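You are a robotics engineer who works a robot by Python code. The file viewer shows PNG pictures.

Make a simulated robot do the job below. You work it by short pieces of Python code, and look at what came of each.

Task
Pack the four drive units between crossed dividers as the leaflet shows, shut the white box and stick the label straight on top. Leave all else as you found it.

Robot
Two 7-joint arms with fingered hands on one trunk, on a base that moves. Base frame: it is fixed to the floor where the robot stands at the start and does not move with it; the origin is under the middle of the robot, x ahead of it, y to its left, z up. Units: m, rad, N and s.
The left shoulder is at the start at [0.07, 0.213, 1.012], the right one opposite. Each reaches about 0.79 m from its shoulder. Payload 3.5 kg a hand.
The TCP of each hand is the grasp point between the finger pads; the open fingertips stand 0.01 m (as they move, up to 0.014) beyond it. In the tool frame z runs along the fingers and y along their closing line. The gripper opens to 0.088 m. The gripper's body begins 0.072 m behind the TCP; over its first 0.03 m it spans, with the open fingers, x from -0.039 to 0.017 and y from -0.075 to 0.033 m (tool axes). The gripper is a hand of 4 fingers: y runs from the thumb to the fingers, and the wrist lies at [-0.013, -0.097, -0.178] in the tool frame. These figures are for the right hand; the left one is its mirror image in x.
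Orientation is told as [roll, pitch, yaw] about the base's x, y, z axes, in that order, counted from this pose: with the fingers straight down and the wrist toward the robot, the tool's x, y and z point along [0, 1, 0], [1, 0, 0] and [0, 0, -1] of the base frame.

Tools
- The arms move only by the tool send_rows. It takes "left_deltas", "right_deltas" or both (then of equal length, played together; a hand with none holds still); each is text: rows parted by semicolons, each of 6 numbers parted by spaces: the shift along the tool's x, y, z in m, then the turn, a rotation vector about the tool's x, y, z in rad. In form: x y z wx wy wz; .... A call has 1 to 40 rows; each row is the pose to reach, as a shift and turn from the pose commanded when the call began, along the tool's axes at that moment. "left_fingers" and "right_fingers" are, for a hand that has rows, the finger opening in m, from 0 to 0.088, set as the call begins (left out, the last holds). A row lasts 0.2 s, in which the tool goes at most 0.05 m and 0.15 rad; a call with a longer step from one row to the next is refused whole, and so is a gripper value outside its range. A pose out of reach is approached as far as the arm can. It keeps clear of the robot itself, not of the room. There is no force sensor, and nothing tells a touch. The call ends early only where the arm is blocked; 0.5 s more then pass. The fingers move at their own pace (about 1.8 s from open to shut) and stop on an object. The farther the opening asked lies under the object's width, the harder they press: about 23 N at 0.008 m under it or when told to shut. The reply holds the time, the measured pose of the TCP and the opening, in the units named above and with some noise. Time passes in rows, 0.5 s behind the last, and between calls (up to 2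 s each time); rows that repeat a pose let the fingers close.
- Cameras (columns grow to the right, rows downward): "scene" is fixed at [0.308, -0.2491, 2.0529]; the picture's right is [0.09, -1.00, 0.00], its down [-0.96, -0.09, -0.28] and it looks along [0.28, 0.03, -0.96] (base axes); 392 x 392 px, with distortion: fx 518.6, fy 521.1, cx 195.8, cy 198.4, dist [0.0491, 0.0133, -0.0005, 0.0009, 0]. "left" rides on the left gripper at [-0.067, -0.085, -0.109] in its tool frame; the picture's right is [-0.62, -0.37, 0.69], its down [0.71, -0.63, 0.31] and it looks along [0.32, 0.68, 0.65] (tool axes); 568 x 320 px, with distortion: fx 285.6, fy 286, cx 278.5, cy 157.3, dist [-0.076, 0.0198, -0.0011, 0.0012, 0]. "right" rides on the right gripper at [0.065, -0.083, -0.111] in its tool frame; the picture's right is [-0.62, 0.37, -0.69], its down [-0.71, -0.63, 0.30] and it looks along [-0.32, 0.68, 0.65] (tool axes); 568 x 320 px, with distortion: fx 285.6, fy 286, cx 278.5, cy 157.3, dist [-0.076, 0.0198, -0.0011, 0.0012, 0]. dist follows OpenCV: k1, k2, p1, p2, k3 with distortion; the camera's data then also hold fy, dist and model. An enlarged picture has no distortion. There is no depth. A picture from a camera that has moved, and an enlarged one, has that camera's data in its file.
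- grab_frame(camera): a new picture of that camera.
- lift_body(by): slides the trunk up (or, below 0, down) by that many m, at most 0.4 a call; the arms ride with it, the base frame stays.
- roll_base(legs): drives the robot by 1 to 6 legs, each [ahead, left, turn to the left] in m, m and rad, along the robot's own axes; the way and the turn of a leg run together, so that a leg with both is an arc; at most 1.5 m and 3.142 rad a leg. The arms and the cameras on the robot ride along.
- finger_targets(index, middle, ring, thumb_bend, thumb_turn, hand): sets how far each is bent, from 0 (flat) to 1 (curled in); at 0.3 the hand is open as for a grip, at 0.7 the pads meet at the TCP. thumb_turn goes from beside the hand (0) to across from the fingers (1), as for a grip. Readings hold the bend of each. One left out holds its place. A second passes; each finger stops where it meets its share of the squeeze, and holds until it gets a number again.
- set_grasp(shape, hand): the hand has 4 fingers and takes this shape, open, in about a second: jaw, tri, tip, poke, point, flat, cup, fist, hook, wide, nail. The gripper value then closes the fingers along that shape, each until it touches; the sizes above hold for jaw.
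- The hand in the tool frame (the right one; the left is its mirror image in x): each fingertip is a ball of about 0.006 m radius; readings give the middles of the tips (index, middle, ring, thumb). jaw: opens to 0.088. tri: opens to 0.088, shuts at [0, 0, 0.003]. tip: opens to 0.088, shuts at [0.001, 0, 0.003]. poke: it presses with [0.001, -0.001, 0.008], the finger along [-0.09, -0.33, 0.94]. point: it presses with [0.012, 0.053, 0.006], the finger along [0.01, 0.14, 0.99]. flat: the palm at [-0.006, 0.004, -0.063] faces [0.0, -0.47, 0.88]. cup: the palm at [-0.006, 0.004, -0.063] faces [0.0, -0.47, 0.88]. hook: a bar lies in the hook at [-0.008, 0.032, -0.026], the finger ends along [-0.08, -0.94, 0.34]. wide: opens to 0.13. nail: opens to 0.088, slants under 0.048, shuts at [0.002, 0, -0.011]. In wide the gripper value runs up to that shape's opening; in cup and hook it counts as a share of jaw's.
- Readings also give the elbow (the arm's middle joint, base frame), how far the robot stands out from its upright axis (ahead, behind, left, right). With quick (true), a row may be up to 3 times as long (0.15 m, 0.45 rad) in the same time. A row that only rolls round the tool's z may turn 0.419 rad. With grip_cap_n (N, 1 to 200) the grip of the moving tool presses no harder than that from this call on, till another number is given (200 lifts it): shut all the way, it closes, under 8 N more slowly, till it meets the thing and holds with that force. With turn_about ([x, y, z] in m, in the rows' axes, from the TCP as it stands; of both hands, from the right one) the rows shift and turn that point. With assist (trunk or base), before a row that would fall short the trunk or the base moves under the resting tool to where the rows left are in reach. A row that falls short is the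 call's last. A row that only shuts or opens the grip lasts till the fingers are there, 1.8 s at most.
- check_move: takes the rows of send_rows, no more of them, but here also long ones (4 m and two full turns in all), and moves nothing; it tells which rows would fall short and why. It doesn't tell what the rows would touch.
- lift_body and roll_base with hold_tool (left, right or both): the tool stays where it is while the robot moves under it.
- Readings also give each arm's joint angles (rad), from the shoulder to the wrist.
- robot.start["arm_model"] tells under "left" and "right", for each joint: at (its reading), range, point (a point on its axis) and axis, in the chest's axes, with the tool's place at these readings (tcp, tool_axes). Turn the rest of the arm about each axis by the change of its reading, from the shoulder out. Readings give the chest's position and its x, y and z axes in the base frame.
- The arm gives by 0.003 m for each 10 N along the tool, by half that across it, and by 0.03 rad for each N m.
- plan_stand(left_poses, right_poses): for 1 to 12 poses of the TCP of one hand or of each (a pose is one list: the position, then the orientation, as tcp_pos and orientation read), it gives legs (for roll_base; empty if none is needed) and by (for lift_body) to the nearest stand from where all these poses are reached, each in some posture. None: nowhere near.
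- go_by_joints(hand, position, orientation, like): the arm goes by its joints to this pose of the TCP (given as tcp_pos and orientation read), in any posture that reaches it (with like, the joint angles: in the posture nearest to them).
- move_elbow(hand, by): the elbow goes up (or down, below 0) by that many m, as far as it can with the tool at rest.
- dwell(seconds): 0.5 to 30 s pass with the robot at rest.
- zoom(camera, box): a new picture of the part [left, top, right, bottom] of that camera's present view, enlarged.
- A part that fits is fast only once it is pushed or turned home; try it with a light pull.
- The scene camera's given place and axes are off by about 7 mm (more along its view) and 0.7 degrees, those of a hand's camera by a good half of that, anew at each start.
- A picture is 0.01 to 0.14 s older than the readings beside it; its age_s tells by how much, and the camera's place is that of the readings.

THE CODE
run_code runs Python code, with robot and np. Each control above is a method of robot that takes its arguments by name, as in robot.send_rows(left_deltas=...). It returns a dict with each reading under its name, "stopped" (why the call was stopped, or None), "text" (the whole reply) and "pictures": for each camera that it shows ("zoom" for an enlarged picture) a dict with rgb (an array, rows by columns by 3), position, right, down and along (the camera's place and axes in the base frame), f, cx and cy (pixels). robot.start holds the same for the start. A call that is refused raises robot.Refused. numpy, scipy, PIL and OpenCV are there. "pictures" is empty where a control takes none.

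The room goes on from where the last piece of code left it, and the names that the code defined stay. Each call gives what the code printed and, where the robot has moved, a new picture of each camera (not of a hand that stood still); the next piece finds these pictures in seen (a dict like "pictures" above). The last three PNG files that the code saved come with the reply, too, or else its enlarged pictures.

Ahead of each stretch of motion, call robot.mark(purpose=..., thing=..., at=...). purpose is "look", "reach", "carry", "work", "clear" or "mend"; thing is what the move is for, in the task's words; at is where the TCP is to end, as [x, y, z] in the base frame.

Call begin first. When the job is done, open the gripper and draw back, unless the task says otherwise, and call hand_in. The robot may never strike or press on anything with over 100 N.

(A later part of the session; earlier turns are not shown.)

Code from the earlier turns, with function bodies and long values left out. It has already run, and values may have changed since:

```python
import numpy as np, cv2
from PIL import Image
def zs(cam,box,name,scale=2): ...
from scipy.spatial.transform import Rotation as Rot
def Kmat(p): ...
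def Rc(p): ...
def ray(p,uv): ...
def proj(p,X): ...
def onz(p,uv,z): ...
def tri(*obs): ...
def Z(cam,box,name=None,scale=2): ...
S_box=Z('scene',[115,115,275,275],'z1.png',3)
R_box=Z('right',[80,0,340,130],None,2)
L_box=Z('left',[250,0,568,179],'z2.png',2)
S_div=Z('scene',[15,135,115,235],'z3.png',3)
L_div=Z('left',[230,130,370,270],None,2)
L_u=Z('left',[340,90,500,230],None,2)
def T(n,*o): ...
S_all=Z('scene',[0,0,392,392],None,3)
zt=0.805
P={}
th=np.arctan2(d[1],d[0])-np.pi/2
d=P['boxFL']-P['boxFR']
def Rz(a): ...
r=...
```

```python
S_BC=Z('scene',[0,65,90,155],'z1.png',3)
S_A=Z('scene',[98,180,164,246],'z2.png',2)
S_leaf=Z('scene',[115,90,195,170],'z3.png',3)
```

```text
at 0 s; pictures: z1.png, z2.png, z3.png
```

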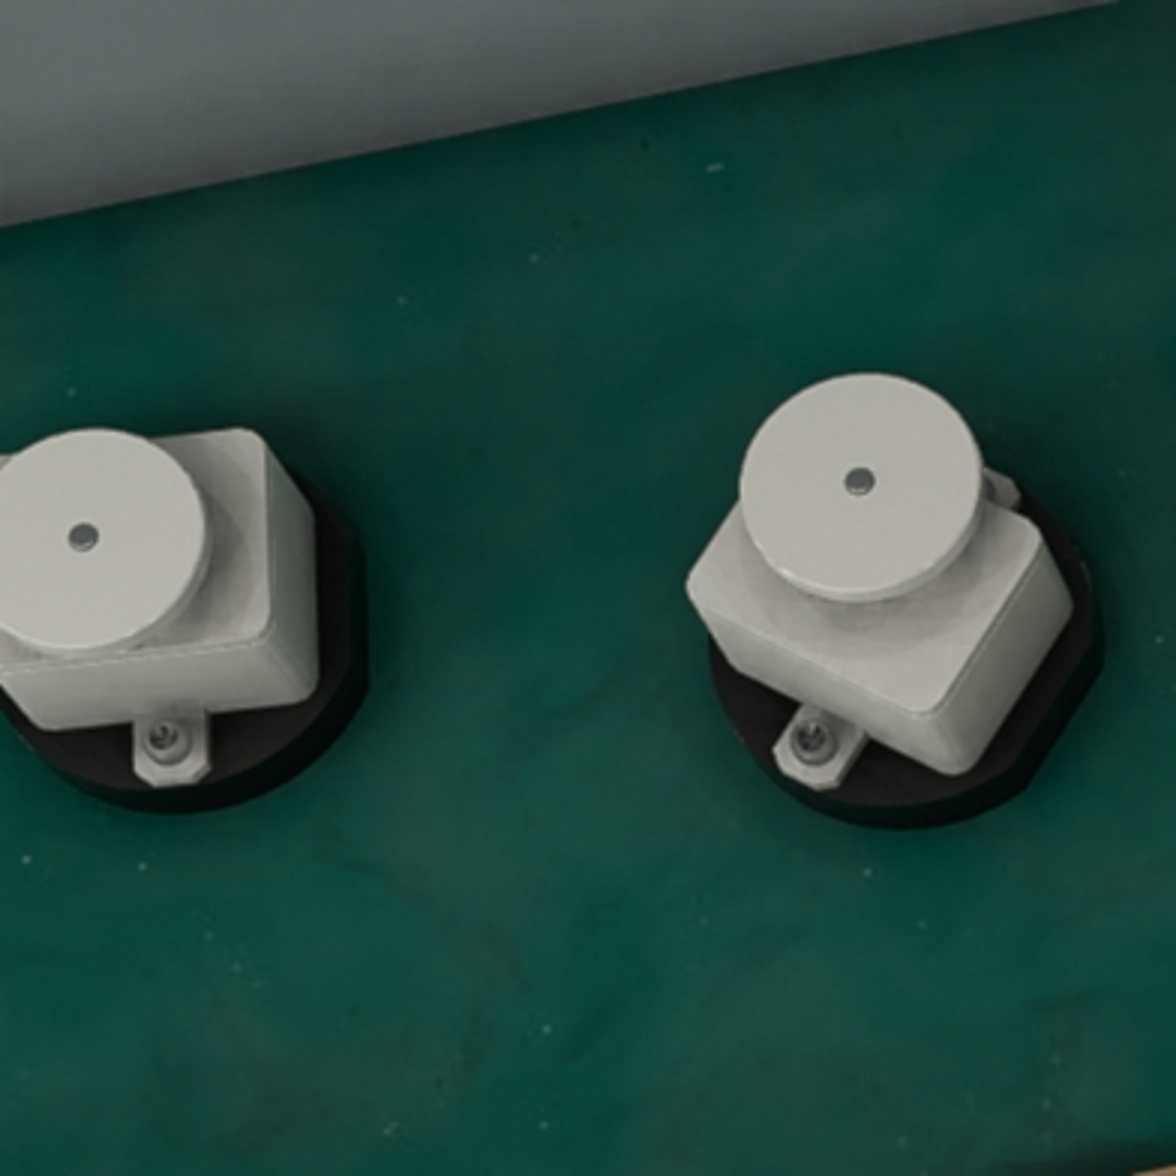

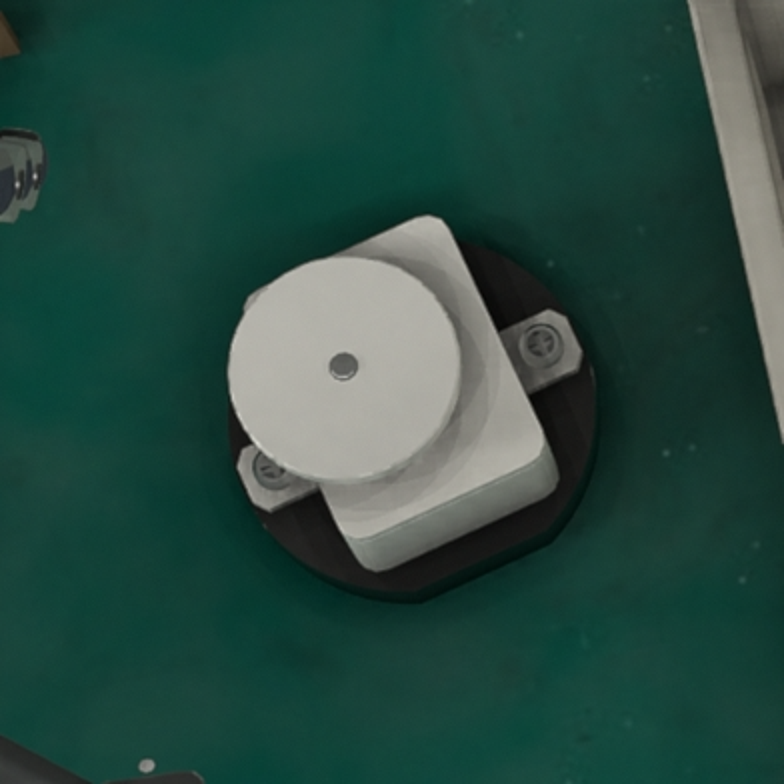

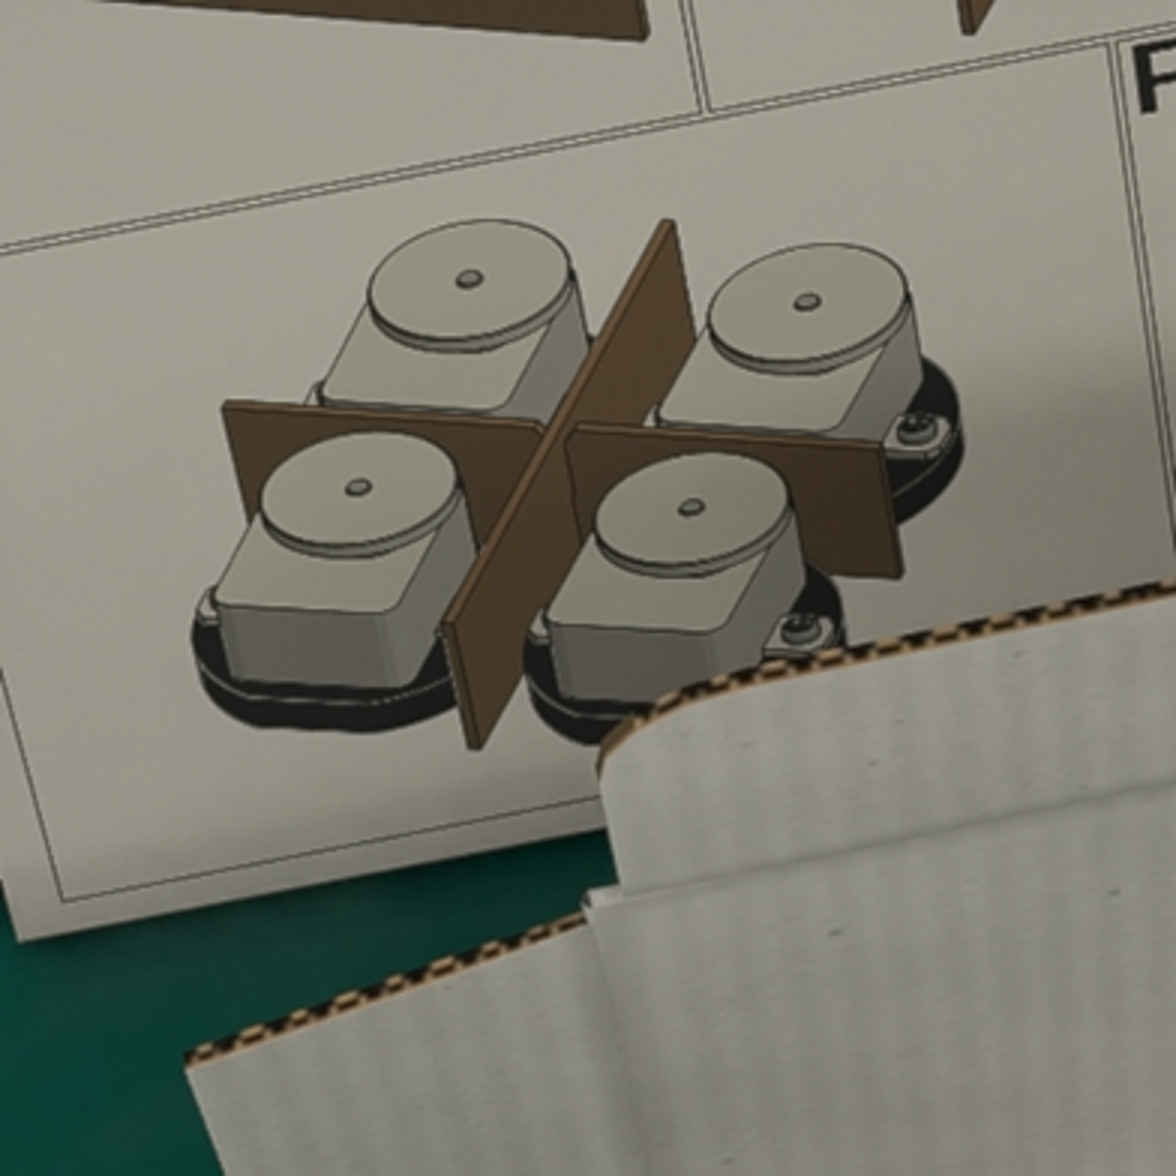

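```python
AM=robot.start['arm_model']
TH=np.radians(18.3); RT=Rz(TH)
def W(u,v=None,z=None):
    p=np.array(u if v is None else [u,v,z],float); return p@RT.T
def TF(p): return np.array(p,float)@RT
R0=np.array([[0,1,0],[1,0,0],[0,0,-1.]]).T
def ori2R(o): return Rot.from_euler('xyz',o).as_matrix()@R0
def R2ori(R): return Rot.from_matrix(R@R0.T).as_euler('xyz')
def Ryaw(yaw,pitch=0,roll=0): # degrees, table frame
    return ori2R([np.radians(roll),np.radians(pitch),np.radians(yaw)+TH])
def rod(a,t):
    K=np.array([[0,-a[2],a[1]],[a[2],0,-a[0]],[-a[1],a[0],0]]); return np.eye(3)+np.sin(t)*K+(1-np.cos(t))*K@K
MOD={h:dict(at=np.array(AM[h]['at']),pt=np.array(AM[h]['point']),ax=np.array([np.array(a)/np.linalg.norm(a) for a in AM[h]['axis']]),tcp=np.array(AM[h]['tcp']),R=np.array(AM[h]['tool_axes']).T,rng=np.array(AM[h]['range'])) for h in AM}
def fk(h,q,full=False):
    m=MOD[h];R=np.eye(3);t=np.zeros(3);pts=[];axs=[]
    for i in range(7):
        pts.append(R@m['pt'][i]+t);axs.append(R@m['ax'][i])
        Ri=rod(m['ax'][i],q[i]-m['at'][i]); ti=m['pt'][i]-Ri@m['pt'][i]
        t=R@ti+t;R=R@Ri
    p=R@m['tcp']+t;Rt=R@m['R']
    return (p,Rt,np.array(pts),np.array(axs)) if full else (p,Rt)
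def ik(h,p,R,q0,it=60,marg=0.06):
    m=MOD[h];q=np.array(q0,float);lo=m['rng'][:,0]+marg;hi=m['rng'][:,1]-marg
    for k in range(it):
        pp,RR,pts,axs=fk(h,q,True)
        e=np.r_[p-pp,0.3*Rot.from_matrix(R@RR.T).as_rotvec()]
        if np.linalg.norm(e)<3e-4: break
        J=np.vstack([np.cross(axs,pp-pts).T,0.3*axs.T])
        act=np.ones(7)
        for _ in range(3):
            Ja=J*act; dq=Ja.T@np.linalg.solve(Ja@Ja.T+2e-4*np.eye(6),e)
            bad=((q<=lo+1e-6)&(dq<0))|((q>=hi-1e-6)&(dq>0))
            if not bad.any():break
            act[bad]=0
        dq*=min(1,0.4/max(1e-9,abs(dq).max())); q=np.clip(q+dq,lo,hi)
    return q,np.linalg.norm(e)
def chestT(u0,v0,hd,zc): return W(u0,v0,zc),Rz(np.radians(hd)+TH)
def reach(h,stand,pT,R,n=6):
    c,Rc_=chestT(*stand); p=Rc_.T@(W(pT)-c); Rr=Rc_.T@R
    rs=np.random.RandomState(0);m=MOD[h];best=(None,9)
    for k in range(n):
        q0=m['at'] if k==0 else np.clip(m['at']+rs.randn(7)*0.7,m['rng'][:,0],m['rng'][:,1])
        q,e=ik(h,p,Rr,q0)
        if e<best[1]:best=(q,e)
        if e<1e-3:break
    return best
for h in MOD:
    pts=MOD[h]['pt'];print(np.linalg.norm(pts[3]-pts[1]),np.linalg.norm(pts[4]-pts[3]),np.linalg.norm(pts[5]-pts[4]),np.linalg.norm(pts[5]-pts[3]))
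    print(MOD[h]['R'].T@(pts[5]-MOD[h]['tcp']),MOD[h]['R'].T@MOD[h]['ax'][6])
targets=dict(B=(0.87,-0.15,.85),C=(0.89,-0.005,.85),D=(0.474,0.03,.85),A=(0.56,-0.246,.85),d2=(0.725,-0.1,.84),cBR=(0.57,-0.47,.85),cFL=(0.485,-0.385,.85),lab=(0.66,0.12,0.9))
for stand in [(0.15,-0.15,-18.3,1.012),(0.17,-0.25,-18.3,1.012),(0.17,-0.25,-30,1.012)]:
    print(stand)
    for n,p in targets.items():
        print('  ',n,''.join('%5d'%y if reach('left',stand,p,Ryaw(y),3)[1]<1e-3 else '    .' for y in range(-180,181,30)))
```

```text
0.29653986241313324 0.22349756150795025 0.07234846231952688 0.26809061900782727
[ 0.0126 -0.0969 -0.1778] [ 0.     -0.6019 -0.7986]
0.29650602017497046 0.22349483215501872 0.07229557386175171 0.2756871233844628
[-0.0126 -0.0969 -0.1778] [-0.      0.6019  0.7986]
(0.15, -0.15, -18.3, 1.012)
   B     .    .    .    .  -60  -30    0   30   60    .    .    .    .
   C     .    .    .    .  -60  -30    0   30   60    .    .    .    .
   D  -180 -150 -120    .    .    .    .    .    .    .    .  150  180
   A  -180 -150 -120  -90  -60  -30    0   30    .    .    .  150  180
   d2  -180 -150 -120  -90  -60  -30    0   30   60   90  120  150  180
   cBR     .    . -120  -90  -60  -30    .    .    .    .    .    .    .
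   cFL  -180 -150 -120  -90  -60  -30    .    .    .    .    .    .  180
   lab  -180 -150 -120  -90    .  -30    .    .   60   90  120  150  180
(0.17, -0.25, -18.3, 1.012)
   B     .    .    .  -90  -60  -30    0   30   60   90    .    .    .
   C     .    .    .    .  -60  -30    0   30   60   90    .    .    .
   D     .    . -120  -90    .    .    .    .    .    .    .  150    .
   A  -180 -150 -120  -90    .    .    .   30   60   90  120  150  180
   d2  -180 -150 -120  -90  -60  -30    0   30   60   90  120  150  180
   cBR  -180 -150 -120  -90  -60  -30    0    .    .    .    .    .  180
   cFL  -180 -150 -120  -90  -60  -30    0    .    .    .    .  150  180
   lab  -180 -150 -120    .    .  -30    .    .    .   90  120  150  180
(0.17, -0.25, -30, 1.012)
   B     .    .    .  -90  -60  -30    0   30   60   90  120    .    .
   C     .    .    .    .  -60  -30    0   30   60   90  120    .    .
   D     .    .    .  -90    .    .    .    .    .    .    .    .    .
   A  -180 -150 -120    .    .    .    .    .   60   90  120  150  180
   d2  -180 -150 -120  -90  -60  -30    0   30   60   90  120  150  180
   cBR  -180 -150 -120  -90  -60  -30    0    .    .    .    .  150  180
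   cFL  -180 -150 -120  -90    .    .    0   30   60   90  120    .  180
   lab     .    . -120  -90  -60    .    0   30   60   90  120  150    .
at 0 s; pictures: none, as the robot has not moved
```

```python
ST=dict(robot.start)
CMD={h:[np.array(ST[h+'_tcp_pos']),ori2R([0,0,0])] for h in ('left','right')}
def rows_txt(h,poses,base=None):
    p0,Rr=base if base is not None else CMD[h]
    out=[]
    for p,R in poses:
        d=Rr.T@(np.array(p)-p0); w=Rot.from_matrix(Rr.T@R).as_rotvec()
        out.append(' '.join('%.5f'%x for x in np.r_[d,w]))
    return '; '.join(out)
def emul(stand,pT,R):
    c,Rc_=chestT(*stand)
    return Rc_.T@(W(pT)-c)+np.array([0,0,1.0124]),Rc_.T@R
def chk(h,stand,seq):
    poses=[emul(stand,s[:3],Ryaw(*s[3:])) for s in seq]
    r=robot.check_move(**{h+'_deltas':rows_txt(h,poses)})
    return r
r=chk('left',(0.12,-0.22,-18.3,1.1),[(0.668,-0.12,0.95,0),(0.668,-0.12,0.835,0),(0.668,-0.12,0.95,0),(0.53,-0.45,0.95,0),(0.53,-0.45,0.835,0),(0.53,-0.45,0.95,0),(0.725,-0.12,0.95,0),(0.725,-0.12,0.835,0),(0.725,-0.12,0.95,0),(0.55,-0.43,0.95,-90),(0.55,-0.43,0.835,-90)])
print(r)
```

```text
{'stopped': None, 'text': "left hand would fall short: row 4 (row 4: the arm would meet the robot's body; short by 0.011 m and 0.0 rad; another posture of the arm reaches the last pose; with assist the robot looks for a place from which the rows are in reach)\nleft fingertips at the last pose, as now bent (base frame): [[0.483, -0.112, 0.746], [0.497, -0.109, 0.745], [0.51, -0.104, 0.748], [0.457, -0.016, 0.747]]", 'left hand would fall short': "row 4 (row 4: the arm would meet the robot's body; short by 0.011 m and 0.0 rad; another posture of the arm reaches the last pose; with assist the robot looks for a place from which the rows are in reach)", 'left fingertips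 at the last pose, as now bent (base frame)': [[0.483, -0.112, 0.746], [0.497, -0.109, 0.745], [0.51, -0.104, 0.748], [0.457, -0.016, 0.747]], 'pictures': {}}
at 0 s; pictures: scene
```

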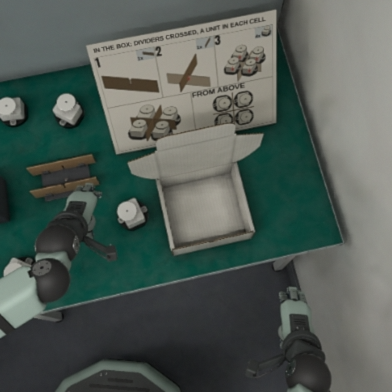

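```python
import re,time
def short(r,h):
    s=r.get(h+' hand would fall short')
    if not s: return 'ok'
    m=re.search(r'row (\d+): ([^;]*); short by ([\d.]+) m and ([\d.]+)',s)
    return ('r%s %s %s/%s'%(m.group(1),m.group(2)[-22:],m.group(3),m.group(4))) if m else s[:90]
seqDiv=[(0.668,-0.12,0.95,0),(0.668,-0.12,0.835,0),(0.668,-0.12,0.95,0),(0.53,-0.45,0.95,0),(0.53,-0.45,0.835,0),(0.53,-0.45,0.95,0),(0.725,-0.12,0.95,0),(0.725,-0.12,0.835,0),(0.725,-0.12,0.95,0),(0.55,-0.43,0.95,-90),(0.55,-0.43,0.835,-90)]
t=time.time()
for stand in [(0.05,-0.25,0,1.1),(0.10,-0.3,0,1.1),(0.10,-0.3,0,1.2),(0.10,-0.3,-18,1.1),(0.10,-0.3,-18,1.2),(0.10,-0.38,0,1.15),(0.10,-0.22,-18,1.2),(0.05,-0.22,-18,1.15),(0.15,-0.3,-10,1.2)]:
    print(stand,short(chk('left',stand,seqDiv),'left'))
print(time.time()-t)
```

```text
(0.05, -0.25, 0, 1.1) r4  meet the robot's body 0.066/0.0
(0.1, -0.3, 0, 1.1) r4  meet the robot's body 0.011/0.0
(0.1, -0.3, 0, 1.2) r4  meet the robot's body 0.011/0.0
(0.1, -0.3, -18, 1.1) ok
(0.1, -0.3, -18, 1.2) ok
(0.1, -0.38, 0, 1.15) ok
(0.1, -0.22, -18, 1.2) ok
(0.05, -0.22, -18, 1.15) ok
(0.15, -0.3, -10, 1.2) ok
11.116150379180908
at 0 s; pictures: scene
```

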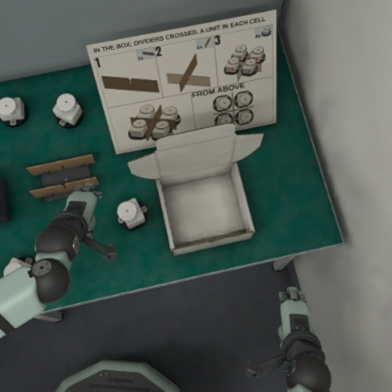

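```python
def yawrange(h,stand,p,y0,ys):
    # go to p at y0, then turn stepwise; report the last yaw reached
    seq=[(p[0],p[1],0.97,y0),(p[0],p[1],p[2],y0)]+[(p[0],p[1],p[2],y) for y in ys]
    s=short(chk(h,stand,seq),h)
    if s=='ok': return ys[-1]
    k=int(re.match(r'r(\d+)',s).group(1))
    return None if k<=2 else ([y0]+list(ys))[k-3]
pts=dict(B=(0.87,-0.15,.858),C=(0.89,-0.005,.858),D=(0.474,0.03,.858),A=(0.56,-0.246,.858),cBR=(0.57,-0.465,.858),cFL=(0.485,-0.38,.858),cFR=(0.485,-0.465,.858),cBL=(0.57,-0.38,.858))
for stand in [(0.10,-0.28,-18.3,1.15),(0.17,-0.28,-18.3,1.05)]:
    print(stand)
    for n,p in pts.items():
        y0={'B':0,'C':0,'D':30,'A':0}.get(n,-40)
        print('  ',n,yawrange('left',stand,p,y0,list(range(y0-15,-166,-15))),yawrange('left',stand,p,y0,list(range(y0+15,136,15))))
```

```text
(0.1, -0.28, -18.3, 1.15)
   B -45 45
   C -15 45
   D None None
   A -165 135
   cBR -160 20
   cFL -160 50
   cFR -160 5
   cBL -160 50
(0.17, -0.28, -18.3, 1.05)
   B -90 105
   C -60 90
   D None None
   A None None
   cBR -160 5
   cFL -160 5
   cFR -160 -10
   cBL -160 50
at 0 s; pictures: scene
```

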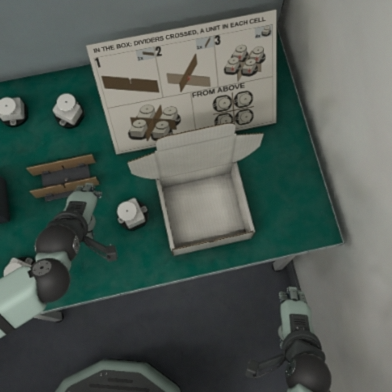

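```python
def pp(src,y1,cell,dy,zu=0.96):
    s=pts[src];c=pts[cell]
    return [(s[0],s[1],zu,y1),(s[0],s[1],s[2],y1),(s[0],s[1],zu,y1),((s[0]+0.5)/2,(s[1]+c[1])/2,zu,y1+dy/2),(c[0],c[1],zu,y1+dy),(c[0],c[1],c[2],y1+dy)]
for u0,v0 in [(0.10,-0.24),(0.13,-0.24),(0.16,-0.24)]:
    for zc in (1.05,1.15,1.25):
        stand=(u0,v0,-18.3,zc)
        f=lambda s: short(chk('left',stand,s),'left')[:12]
        print(stand,'div',f(seqDiv),'| A',f(pp('A',-40,'cBR',-12)),'| D',f(pp('D',-40,'cFR',-17)),'| C',f(pp('C',15,'cBL',-80)),'| B1',f(pp('B',-85,'cFL',133)),'| B2',f(pp('B',85,'cFL',-227)))
```

```text
(0.1, -0.24, -18.3, 1.05) div ok | A ok | D r1 (1 is at  | C ok | B1 r1 the arm i | B2 r1 the arm i
(0.1, -0.24, -18.3, 1.15) div ok | A ok | D r1 (1 is at  | C ok | B1 r1 the arm i | B2 r1 the arm i
(0.1, -0.24, -18.3, 1.25) div ok | A ok | D r1 (1 is at  | C r2 the arm i | B1 r1 the arm i | B2 r1 the arm i
(0.13, -0.24, -18.3, 1.05) div r4  meet the | A ok | D r1 (1 is at  | C ok | B1 r1 the arm i | B2 r1 the arm i
(0.13, -0.24, -18.3, 1.15) div ok | A ok | D r1 (1 is at  | C ok | B1 r1 the arm i | B2 r1 the arm i
(0.13, -0.24, -18.3, 1.25) div ok | A ok | D r1 (1 is at  | C ok | B1 r1 the arm i | B2 r1 the arm i
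(0.16, -0.24, -18.3, 1.05) div r4  meet the | A r2 (1 is at  | D r1 (1 is at  | C ok | B1 r5  meet the | B2 ok
(0.16, -0.24, -18.3, 1.15) div r4  meet the | A r1 (1 is at  | D r1 (1 is at  | C ok | B1 r5  meet the | B2 r2 the arm i
(0.16, -0.24, -18.3, 1.25) div r4  meet the | A ok | D r1 (1 is at  | C ok | B1 r2 the arm i | B2 r2 the arm i
at 0 s; pictures: scene
```

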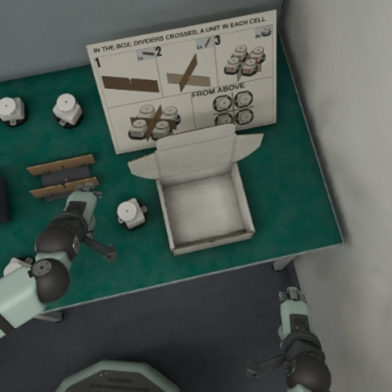

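```python
for u0,v0,hd in [(0.0,-0.22,-18.3),(0.03,-0.22,-18.3),(0.03,-0.28,-18.3),(0.06,-0.28,-10),(0.06,-0.33,-5),(0.1,-0.38,0)]:
    for zc in (1.1,1.2):
        stand=(u0,v0,hd,zc)
        f=lambda s: short(chk('left',stand,s),'left')[:12]
        print(stand,'div',f(seqDiv),'| A',f(pp('A',-40,'cBR',-12)),'| D',[f(pp('D',y,'cFR',-17)) for y in (0,-30,-60)],'| C',f(pp('C',15,'cBL',-80)))
```

```text
(0.0, -0.22, -18.3, 1.1) div ok | A ok | D ['r1 (1 is at ', 'ok', 'ok'] | C r1 the arm i
(0.0, -0.22, -18.3, 1.2) div ok | A ok | D ['ok', 'ok', 'ok'] | C r1 the arm i
(0.03, -0.22, -18.3, 1.1) div ok | A ok | D ['r1 (1 is at ', 'r1 (1 is at ', 'ok'] | C r1 the arm i
(0.03, -0.22, -18.3, 1.2) div ok | A ok | D ['r1 (1 is at ', 'ok', 'ok'] | C r1 the arm i
(0.03, -0.28, -18.3, 1.1) div ok | A ok | D ['r1 (1 is at ', 'r1 (1 is at ', 'ok'] | C r1 the arm i
(0.03, -0.28, -18.3, 1.2) div ok | A ok | D ['r1 (1 is at ', 'ok', 'ok'] | C r1 the arm i
(0.06, -0.28, -10, 1.1) div ok | A ok | D ['r1 (1 is at ', 'ok', 'ok'] | C r1 the arm i
(0.06, -0.28, -10, 1.2) div ok | A ok | D ['r4 (1 is at ', 'ok', 'ok'] | C r1 the arm i
(0.06, -0.33, -5, 1.1) div ok | A ok | D ['r1 (1 is at ', 'ok', 'ok'] | C r1 the arm i
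(0.06, -0.33, -5, 1.2) div ok | A ok | D ['ok', 'ok', 'ok'] | C r1 the arm i
(0.1, -0.38, 0, 1.1) div ok | A ok | D ['r1 (1 is at ', 'ok', 'r1 (1 is at '] | C r1 the arm i
(0.1, -0.38, 0, 1.2) div ok | A ok | D ['r4 (1 is at ', 'ok', 'ok'] | C r1 the arm i
at 0 s; pictures: scene
```

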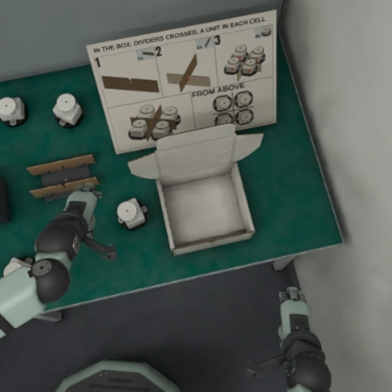

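```python
from scipy.spatial.transform import Slerp
LOG=[];FR=[]
def upd(r):
    for k,v in r.items():
        if k not in('pictures',): ST[k]=v
    return r
def meas(h): return np.array(ST[h+'_tcp_pos']),ori2R(ST[h+'_orientation'])
def tori(R): return np.degrees(Rot.from_matrix(RT.T@R@R0.T).as_euler('xyz'))
def show(h):
    p,R=meas(h); c,Rc_=CMD[h]
    print(h,'T',TF(p),'rpy',tori(R).round(1),'gap',ST[h+'_finger_gap'],'| err mm',(TF(p-c)*1000).round(1),'deg',np.degrees(RT.T@Rot.from_matrix(R@Rc_.T).as_rotvec()).round(1),'| elbow',TF(ST[h+'_elbow']).round(3),'q',np.round(ST[h+'_joint angles'],2))
def dense(start,way,blend=0.04):
    # polyline through poses with rounded corners
    P=[np.array(start[0])]+[np.array(w[0]) for w in way]; Rs=[start[1]]+[w[1] for w in way]
    Ls=[max(np.linalg.norm(P[i+1]-P[i]),0.3*np.linalg.norm(Rot.from_matrix(Rs[i].T@Rs[i+1]).as_rotvec()),1e-6) for i in range(len(P)-1)]
    S=np.r_[0,np.cumsum(Ls)]; sl=Slerp(S,Rot.from_matrix(np.array(Rs))); P=np.array(P)
    lin=lambda s:np.array([np.interp(s,S,P[:,k]) for k in range(3)])
    def f(s):
        s=min(max(s,0),S[-1])
        for i in range(1,len(P)-1):
            b=min(blend,Ls[i-1]*0.5,Ls[i]*0.5)
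            if b>1e-5 and abs(s-S[i])<b:
                t=(s-S[i]+b)/(2*b); a=lin(S[i]-b);c=lin(S[i]+b)
                ra,rm,rc=sl([max(S[i]-b,0),S[i],min(S[i]+b,S[-1])]); 
                va=(rm.inv()*ra).as_rotvec();vc=(rm.inv()*rc).as_rotvec()
                return (1-t)**2*a+2*t*(1-t)*P[i]+t*t*c,(rm*Rot.from_rotvec((1-t)**2*va+t*t*vc)).as_matrix()
        return lin(s),sl([s])[0].as_matrix()
    return f,S[-1]
def profile(L,v,v0=0.012,v1=0.008,acc=0.012):
    s=[0];
    while s[-1]<L-1e-9:
        x=s[-1]; st=min(v,np.sqrt(v0**2+2*acc*x),np.sqrt(v1**2+2*acc*0.6*max(L-x-v1,0))); s.append(x+st)
    s=np.array(s[1:]); return s/s[-1]
def plan(ways,v=0.04,blend=0.04,v0=0.012,v1=0.008):
    fs={h:dense(CMD[h],w,blend) for h,w in ways.items()}
    L=max(x[1] for x in fs.values()); fr=profile(L,v,min(v,v0),min(v,v1))
    return {h:[f(t*Lh) for t in fr] for h,(f,Lh) in fs.items()}
def send(poses,lf=None,rf=None,quiet=False,**kw):
    n=len(next(iter(poses.values()))); 
    for i0 in range(0,n,40):
        a={h+'_deltas':rows_txt(h,ps[i0:i0+40]) for h,ps in poses.items()}
        if i0==0:
            if lf is not None:a['left_fingers']=lf
            if rf is not None:a['right_fingers']=rf
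        r=upd(robot.send_rows(**a,**kw)); LOG.append(r['text'])
        for h,ps in poses.items(): CMD[h]=[np.array(ps[i0:i0+40][-1][0]),ps[i0:i0+40][-1][1]]
        if r['stopped'] or 'short' in r['text']:
            print('!!',r['stopped'],r['text']); break
    if not quiet:
        print('rows',n,'clock',ST['clock'])
        for h in poses: show(h)
    return r
def check(poses):
    out=[]
    n=len(next(iter(poses.values()))); idx=np.unique(np.linspace(0,n-1,min(n,40)).round().astype(int))
    r=robot.check_move(**{h+'_deltas':rows_txt(h,[ps[i] for i in idx]) for h,ps in poses.items()})
    return [r.get(h+' hand would fall short','ok') for h in poses]
def PT(u,v,z,yaw=0,pitch=0,roll=0): return (W(u,v,z),Ryaw(yaw,pitch,roll))
def mark(purpose,thing,p): robot.mark(purpose=purpose,thing=thing,at=[float(x) for x in p])
dB=np.array([0.088,-0.203,0])
pl=PT(0.645,-0.125,1.0,0); pr=PT(0.45,-0.60,1.02,20)
ps=plan({'left':[(pl[0]-dB,pl[1])],'right':[(pr[0]-dB,pr[1])]})
c=check(ps);print(c)
if c==['ok','ok']:
    mark('reach','slot-up divider',pl[0])
    r=send(ps,lf=0.035); print(r['text'])
```

```text
['ok', 'ok']
rows 11 clock 3.4
left T [0.6235 0.0974 1.0003] rpy [-0.1  0.3 -0.3] gap 0.0333 | err mm [-1.7  2.1  0.3] deg [-0.1  0.3 -0.3] | elbow [0.315 0.265 1.23 ] q [ 2.64  0.55  0.66  1.6   1.06 -0.26 -0.36]
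right T [ 0.4301 -0.3798  1.0205] rpy [-0.1  0.1 19.9] gap 0.0873 | err mm [-0.1 -0.1  0.5] deg [-0.1  0.1 -0.1] | elbow [ 0.156 -0.254  1.26 ] q [ 2.65 -0.13 -0.71  1.53 -1.22 -0.46 -0.17]
clock: 3.4
left_tcp_pos: [0.5614, 0.2883, 1.0003]
left_orientation: [-0.001, 0.005, 0.315]
left_finger_gap: 0.0333
left_shape: jaw
left_bend: [0.54, 0.54, 0.54, 0.55, 1.0]
left_fingertips: [[-0.0047, 0.0226, 0.0033], [0.0093, 0.0229, 0.0036], [0.0233, 0.0245, -0.0002], [0.0007, -0.0233, 0.0026]]
left_joint angles: [2.642, 0.546, 0.658, 1.6, 1.058, -0.258, -0.363]
left_elbow: [0.2159, 0.3504, 1.2305]
right_tcp_pos: [0.5276, -0.2255, 1.0205]
right_orientation: [-0.001, 0.002, 0.666]
right_finger_gap: 0.0873
right_shape: jaw
right_bend: [0.3, 0.3, 0.3, 0.3, 0.97]
right_fingertips: [[0.0053, 0.0482, 0.0015], [-0.0094, 0.0497, 0.0029], [-0.0236, 0.0502, 0.0002], [0.0001, -0.0496, 0.0009]]
right_joint angles: [2.653, -0.133, -0.71, 1.534, -1.223, -0.456, -0.169]
right_elbow: [0.2275, -0.1921, 1.2598]
left joints allow a turn about the tool's z of: [2.269, -1.222]
right joints allow a turn about the tool's z of: [0.349, -0.698]
trunk travel left (down, up): [-0.575, 0.265]
robot x, y, heading: [-0.0019, 0.0023, 0.002]
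stands out: [0.613, 0.265, 0.429, 0.382]
chest position: [0.0035, 0.0001, 1.0118]
chest axes: [[1.0, 0.0, -0.003], [0.0, 1.0, -0.0003], [0.003, 0.0003, 1.0]]
at 3 s; pictures: scene, right, left
```

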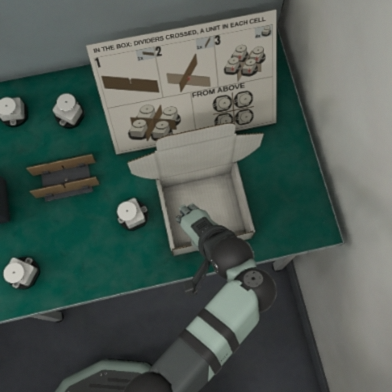

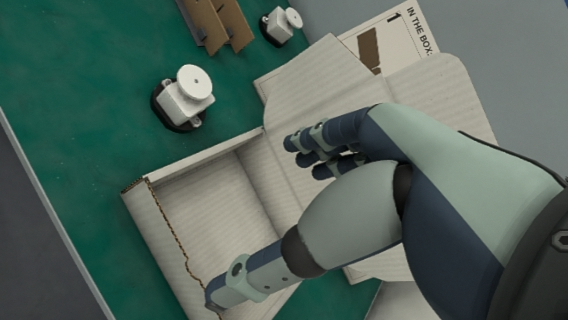

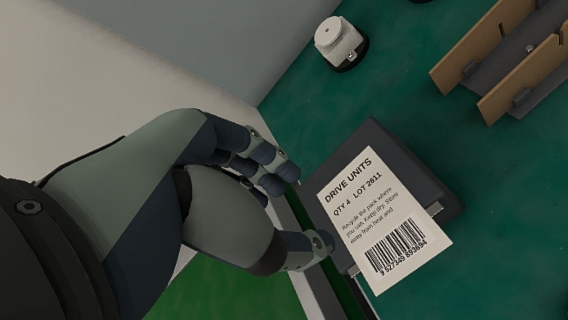

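```python
V1={k:dict(v) for k,v in seen.items()}; V0={k:dict(v) for k,v in robot.start['pictures'].items()}
L1_lab=Z('left',[270,110,500,310],'z1.png',2)
L1_div=Z('left',[300,0,568,150],'z2.png',2)
R1_a=Z('right',[120,0,400,158],'z3.png',2)
R1_b=Z('right',[100,110,340,320],None,2)
R1_c=Z('right',[230,0,470,135],None,2)
L1_lab2=Z('left',[330,190,470,300],None,2)
S1_div=Z('scene',[15,135,115,235],None,3)
S1_D=Z('scene',[0,240,66,306],None,2)
```

```text
at 3 s; pictures: z1.png, z2.png, z3.png
```

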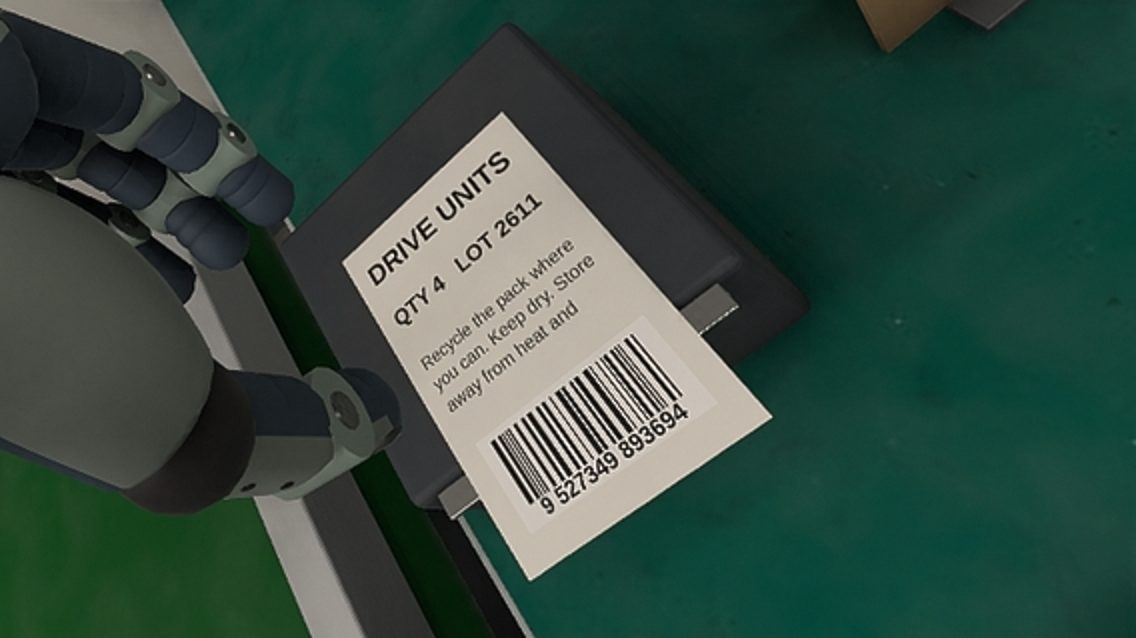

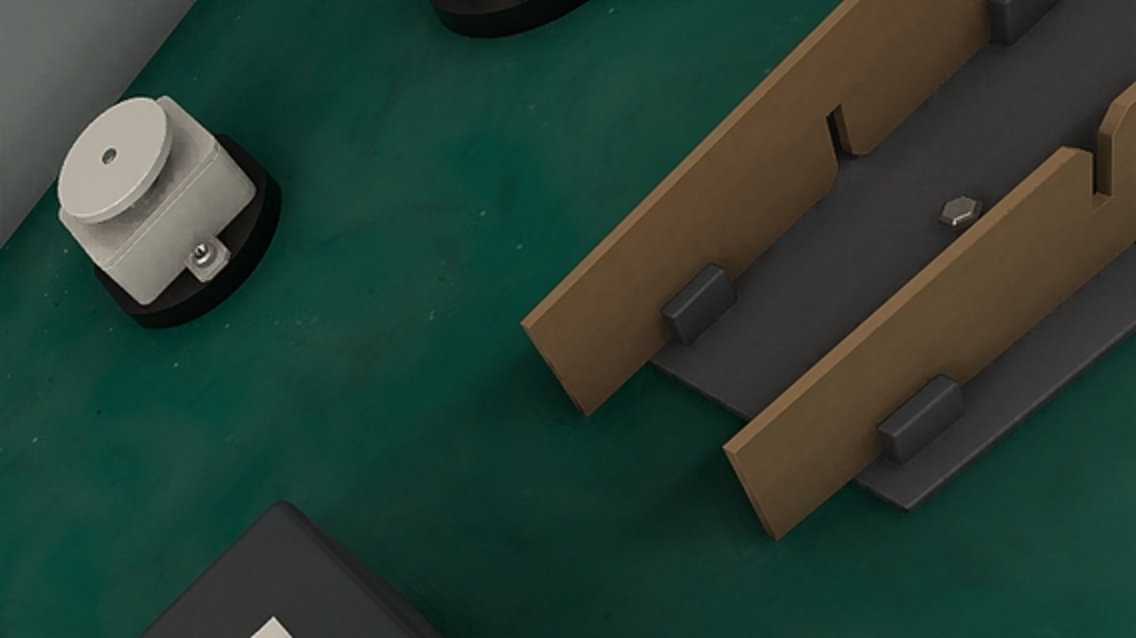

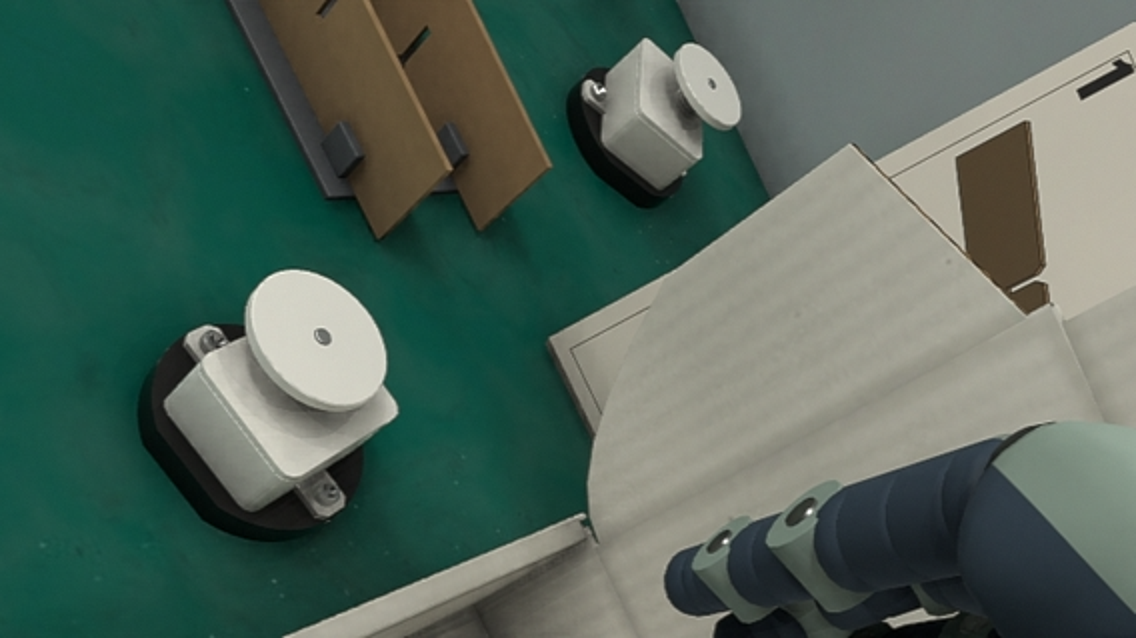

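```python
def sv(p,n): Image.fromarray(p['rgb']).save(n)
sv(R1_b,'z1.png');sv(S1_div,'z2.png');sv(S1_D,'z3.png')
```

```text
at 3 s; pictures: z1.png, z2.png, z3.png
```

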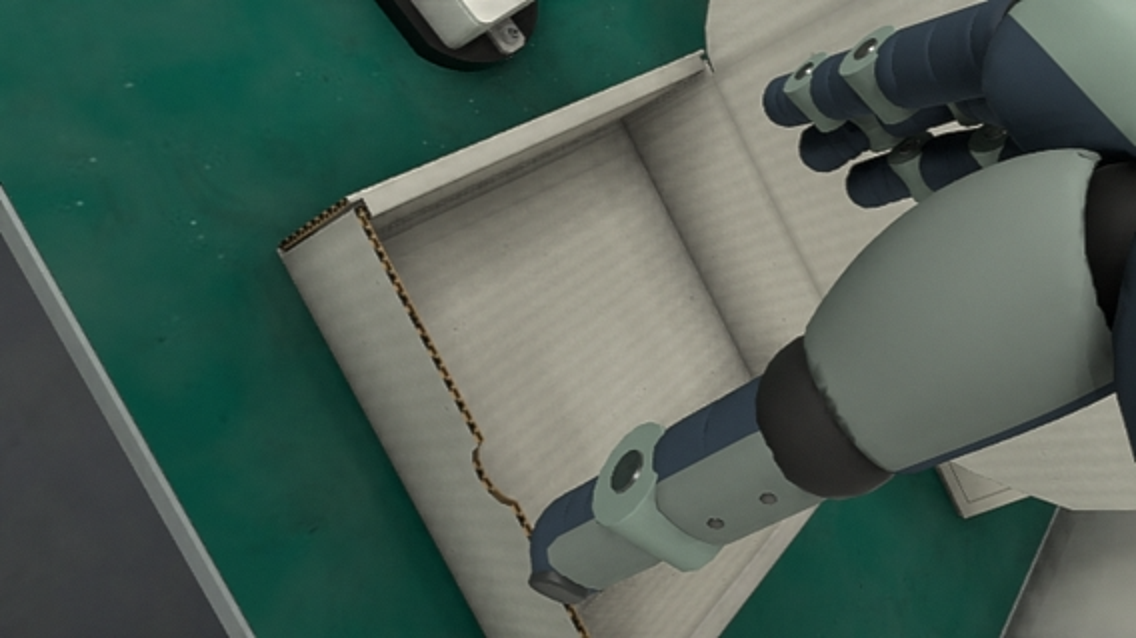

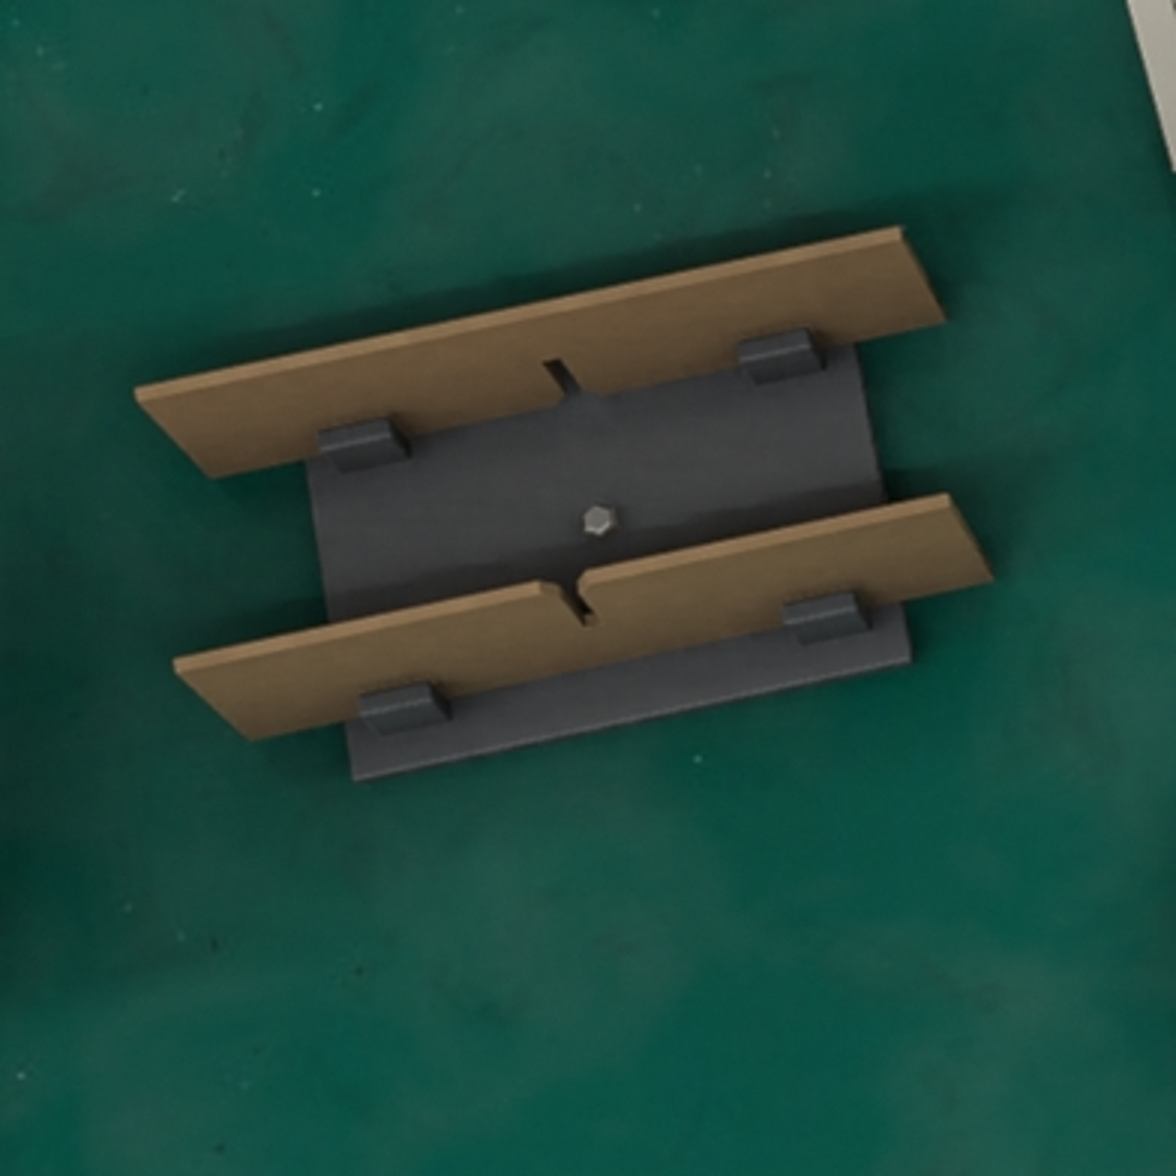

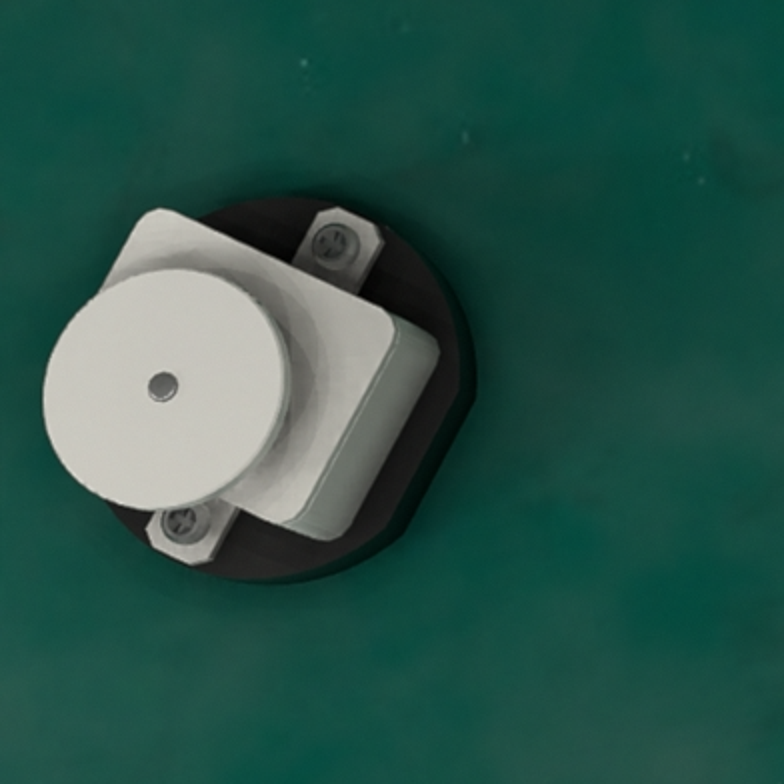

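```python
mark('reach','slot-up divider',pl[0])
r=upd(robot.roll_base(legs=[[0.088,-0.203,0.0]])); print(r['text'])
for h in CMD: CMD[h]=[CMD[h][0]+dB,CMD[h][1]]; show(h)
```

```text
clock: 5.7
left_tcp_pos: [0.6464, 0.084, 0.9995]
left_orientation: [-0.001, 0.005, 0.32]
left_finger_gap: 0.0333
left_shape: jaw
left_bend: [0.54, 0.54, 0.54, 0.55, 1.0]
left_fingertips: [[-0.0047, 0.0226, 0.0033], [0.0093, 0.0229, 0.0036], [0.0233, 0.0245, -0.0002], [0.0007, -0.0233, 0.0026]]
left_joint angles: [2.646, 0.548, 0.658, 1.602, 1.059, -0.26, -0.363]
left_elbow: [0.2984, 0.1436, 1.2309]
right_tcp_pos: [0.6146, -0.4292, 1.021]
right_orientation: [-0.002, 0.002, 0.672]
right_finger_gap: 0.0873
right_shape: jaw
right_bend: [0.3, 0.3, 0.3, 0.3, 0.97]
right_fingertips: [[0.0053, 0.0482, 0.0015], [-0.0094, 0.0497, 0.0029], [-0.0236, 0.0502, 0.0002], [0.0001, -0.0496, 0.0009]]
right_joint angles: [2.653, -0.133, -0.71, 1.534, -1.223, -0.456, -0.169]
right_elbow: [0.3172, -0.4005, 1.263]
trunk travel left (down, up): [-0.575, 0.265]
robot x, y, heading: [0.0872, -0.2081, 0.008]
stands out: [0.612, 0.265, 0.43, 0.382]
chest position: [0.0899, -0.2051, 1.0119]
chest axes: [[1.0, 0.0045, -0.0029], [-0.0045, 1.0, -0.0006], [0.0029, 0.0006, 1.0]]
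left T [ 0.6401 -0.1232  0.9995] rpy [-0.1  0.3  0. ] gap 0.0333 | err mm [-4.9  1.8 -0.5] deg [-0.1  0.3  0. ] | elbow [0.328 0.043 1.231] q [ 2.65  0.55  0.66  1.6   1.06 -0.26 -0.36]
right T [ 0.4488 -0.6005  1.021 ] rpy [-0.1  0.1 20.2] gap 0.0873 | err mm [-1.2 -0.5  1. ] deg [-0.1  0.1  0.2] | elbow [ 0.175 -0.48   1.263] q [ 2.65 -0.13 -0.71  1.53 -1.22 -0.46 -0.17]
at 6 s; pictures: scene, right, left
```

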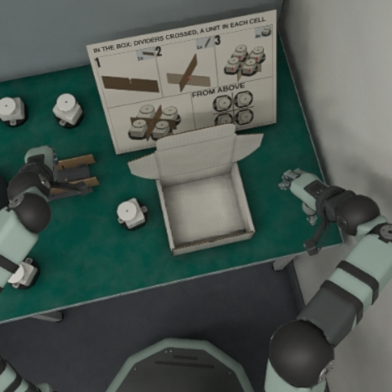

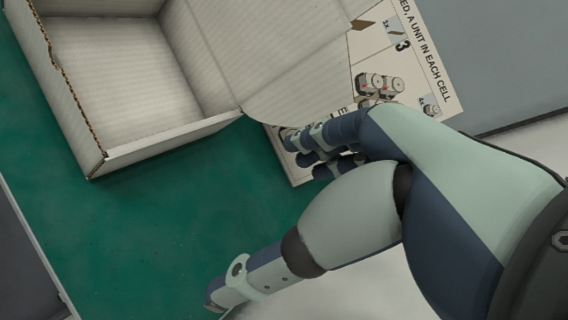

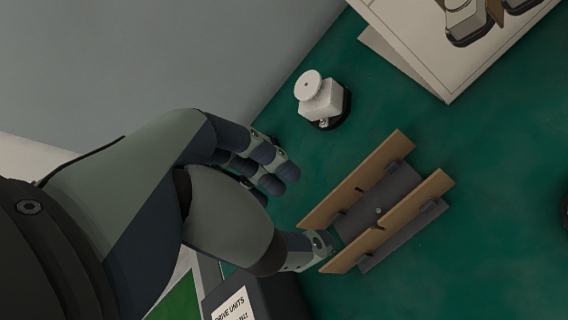

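```python
V2={k:dict(v) for k,v in seen.items()}
L2_div=Z('left',[270,110,500,290],'z1.png',2)
R2_box=Z('right',[10,0,370,202],'z2.png',2)
L2_b=Z('left',[270,0,530,146],'z3.png',2)
R2_leaf=Z('right',[280,0,500,124],None,2)
L2_lab=Z('left',[170,250,330,320],None,2)
```

```text
at 6 s; pictures: z1.png, z2.png, z3.png
```

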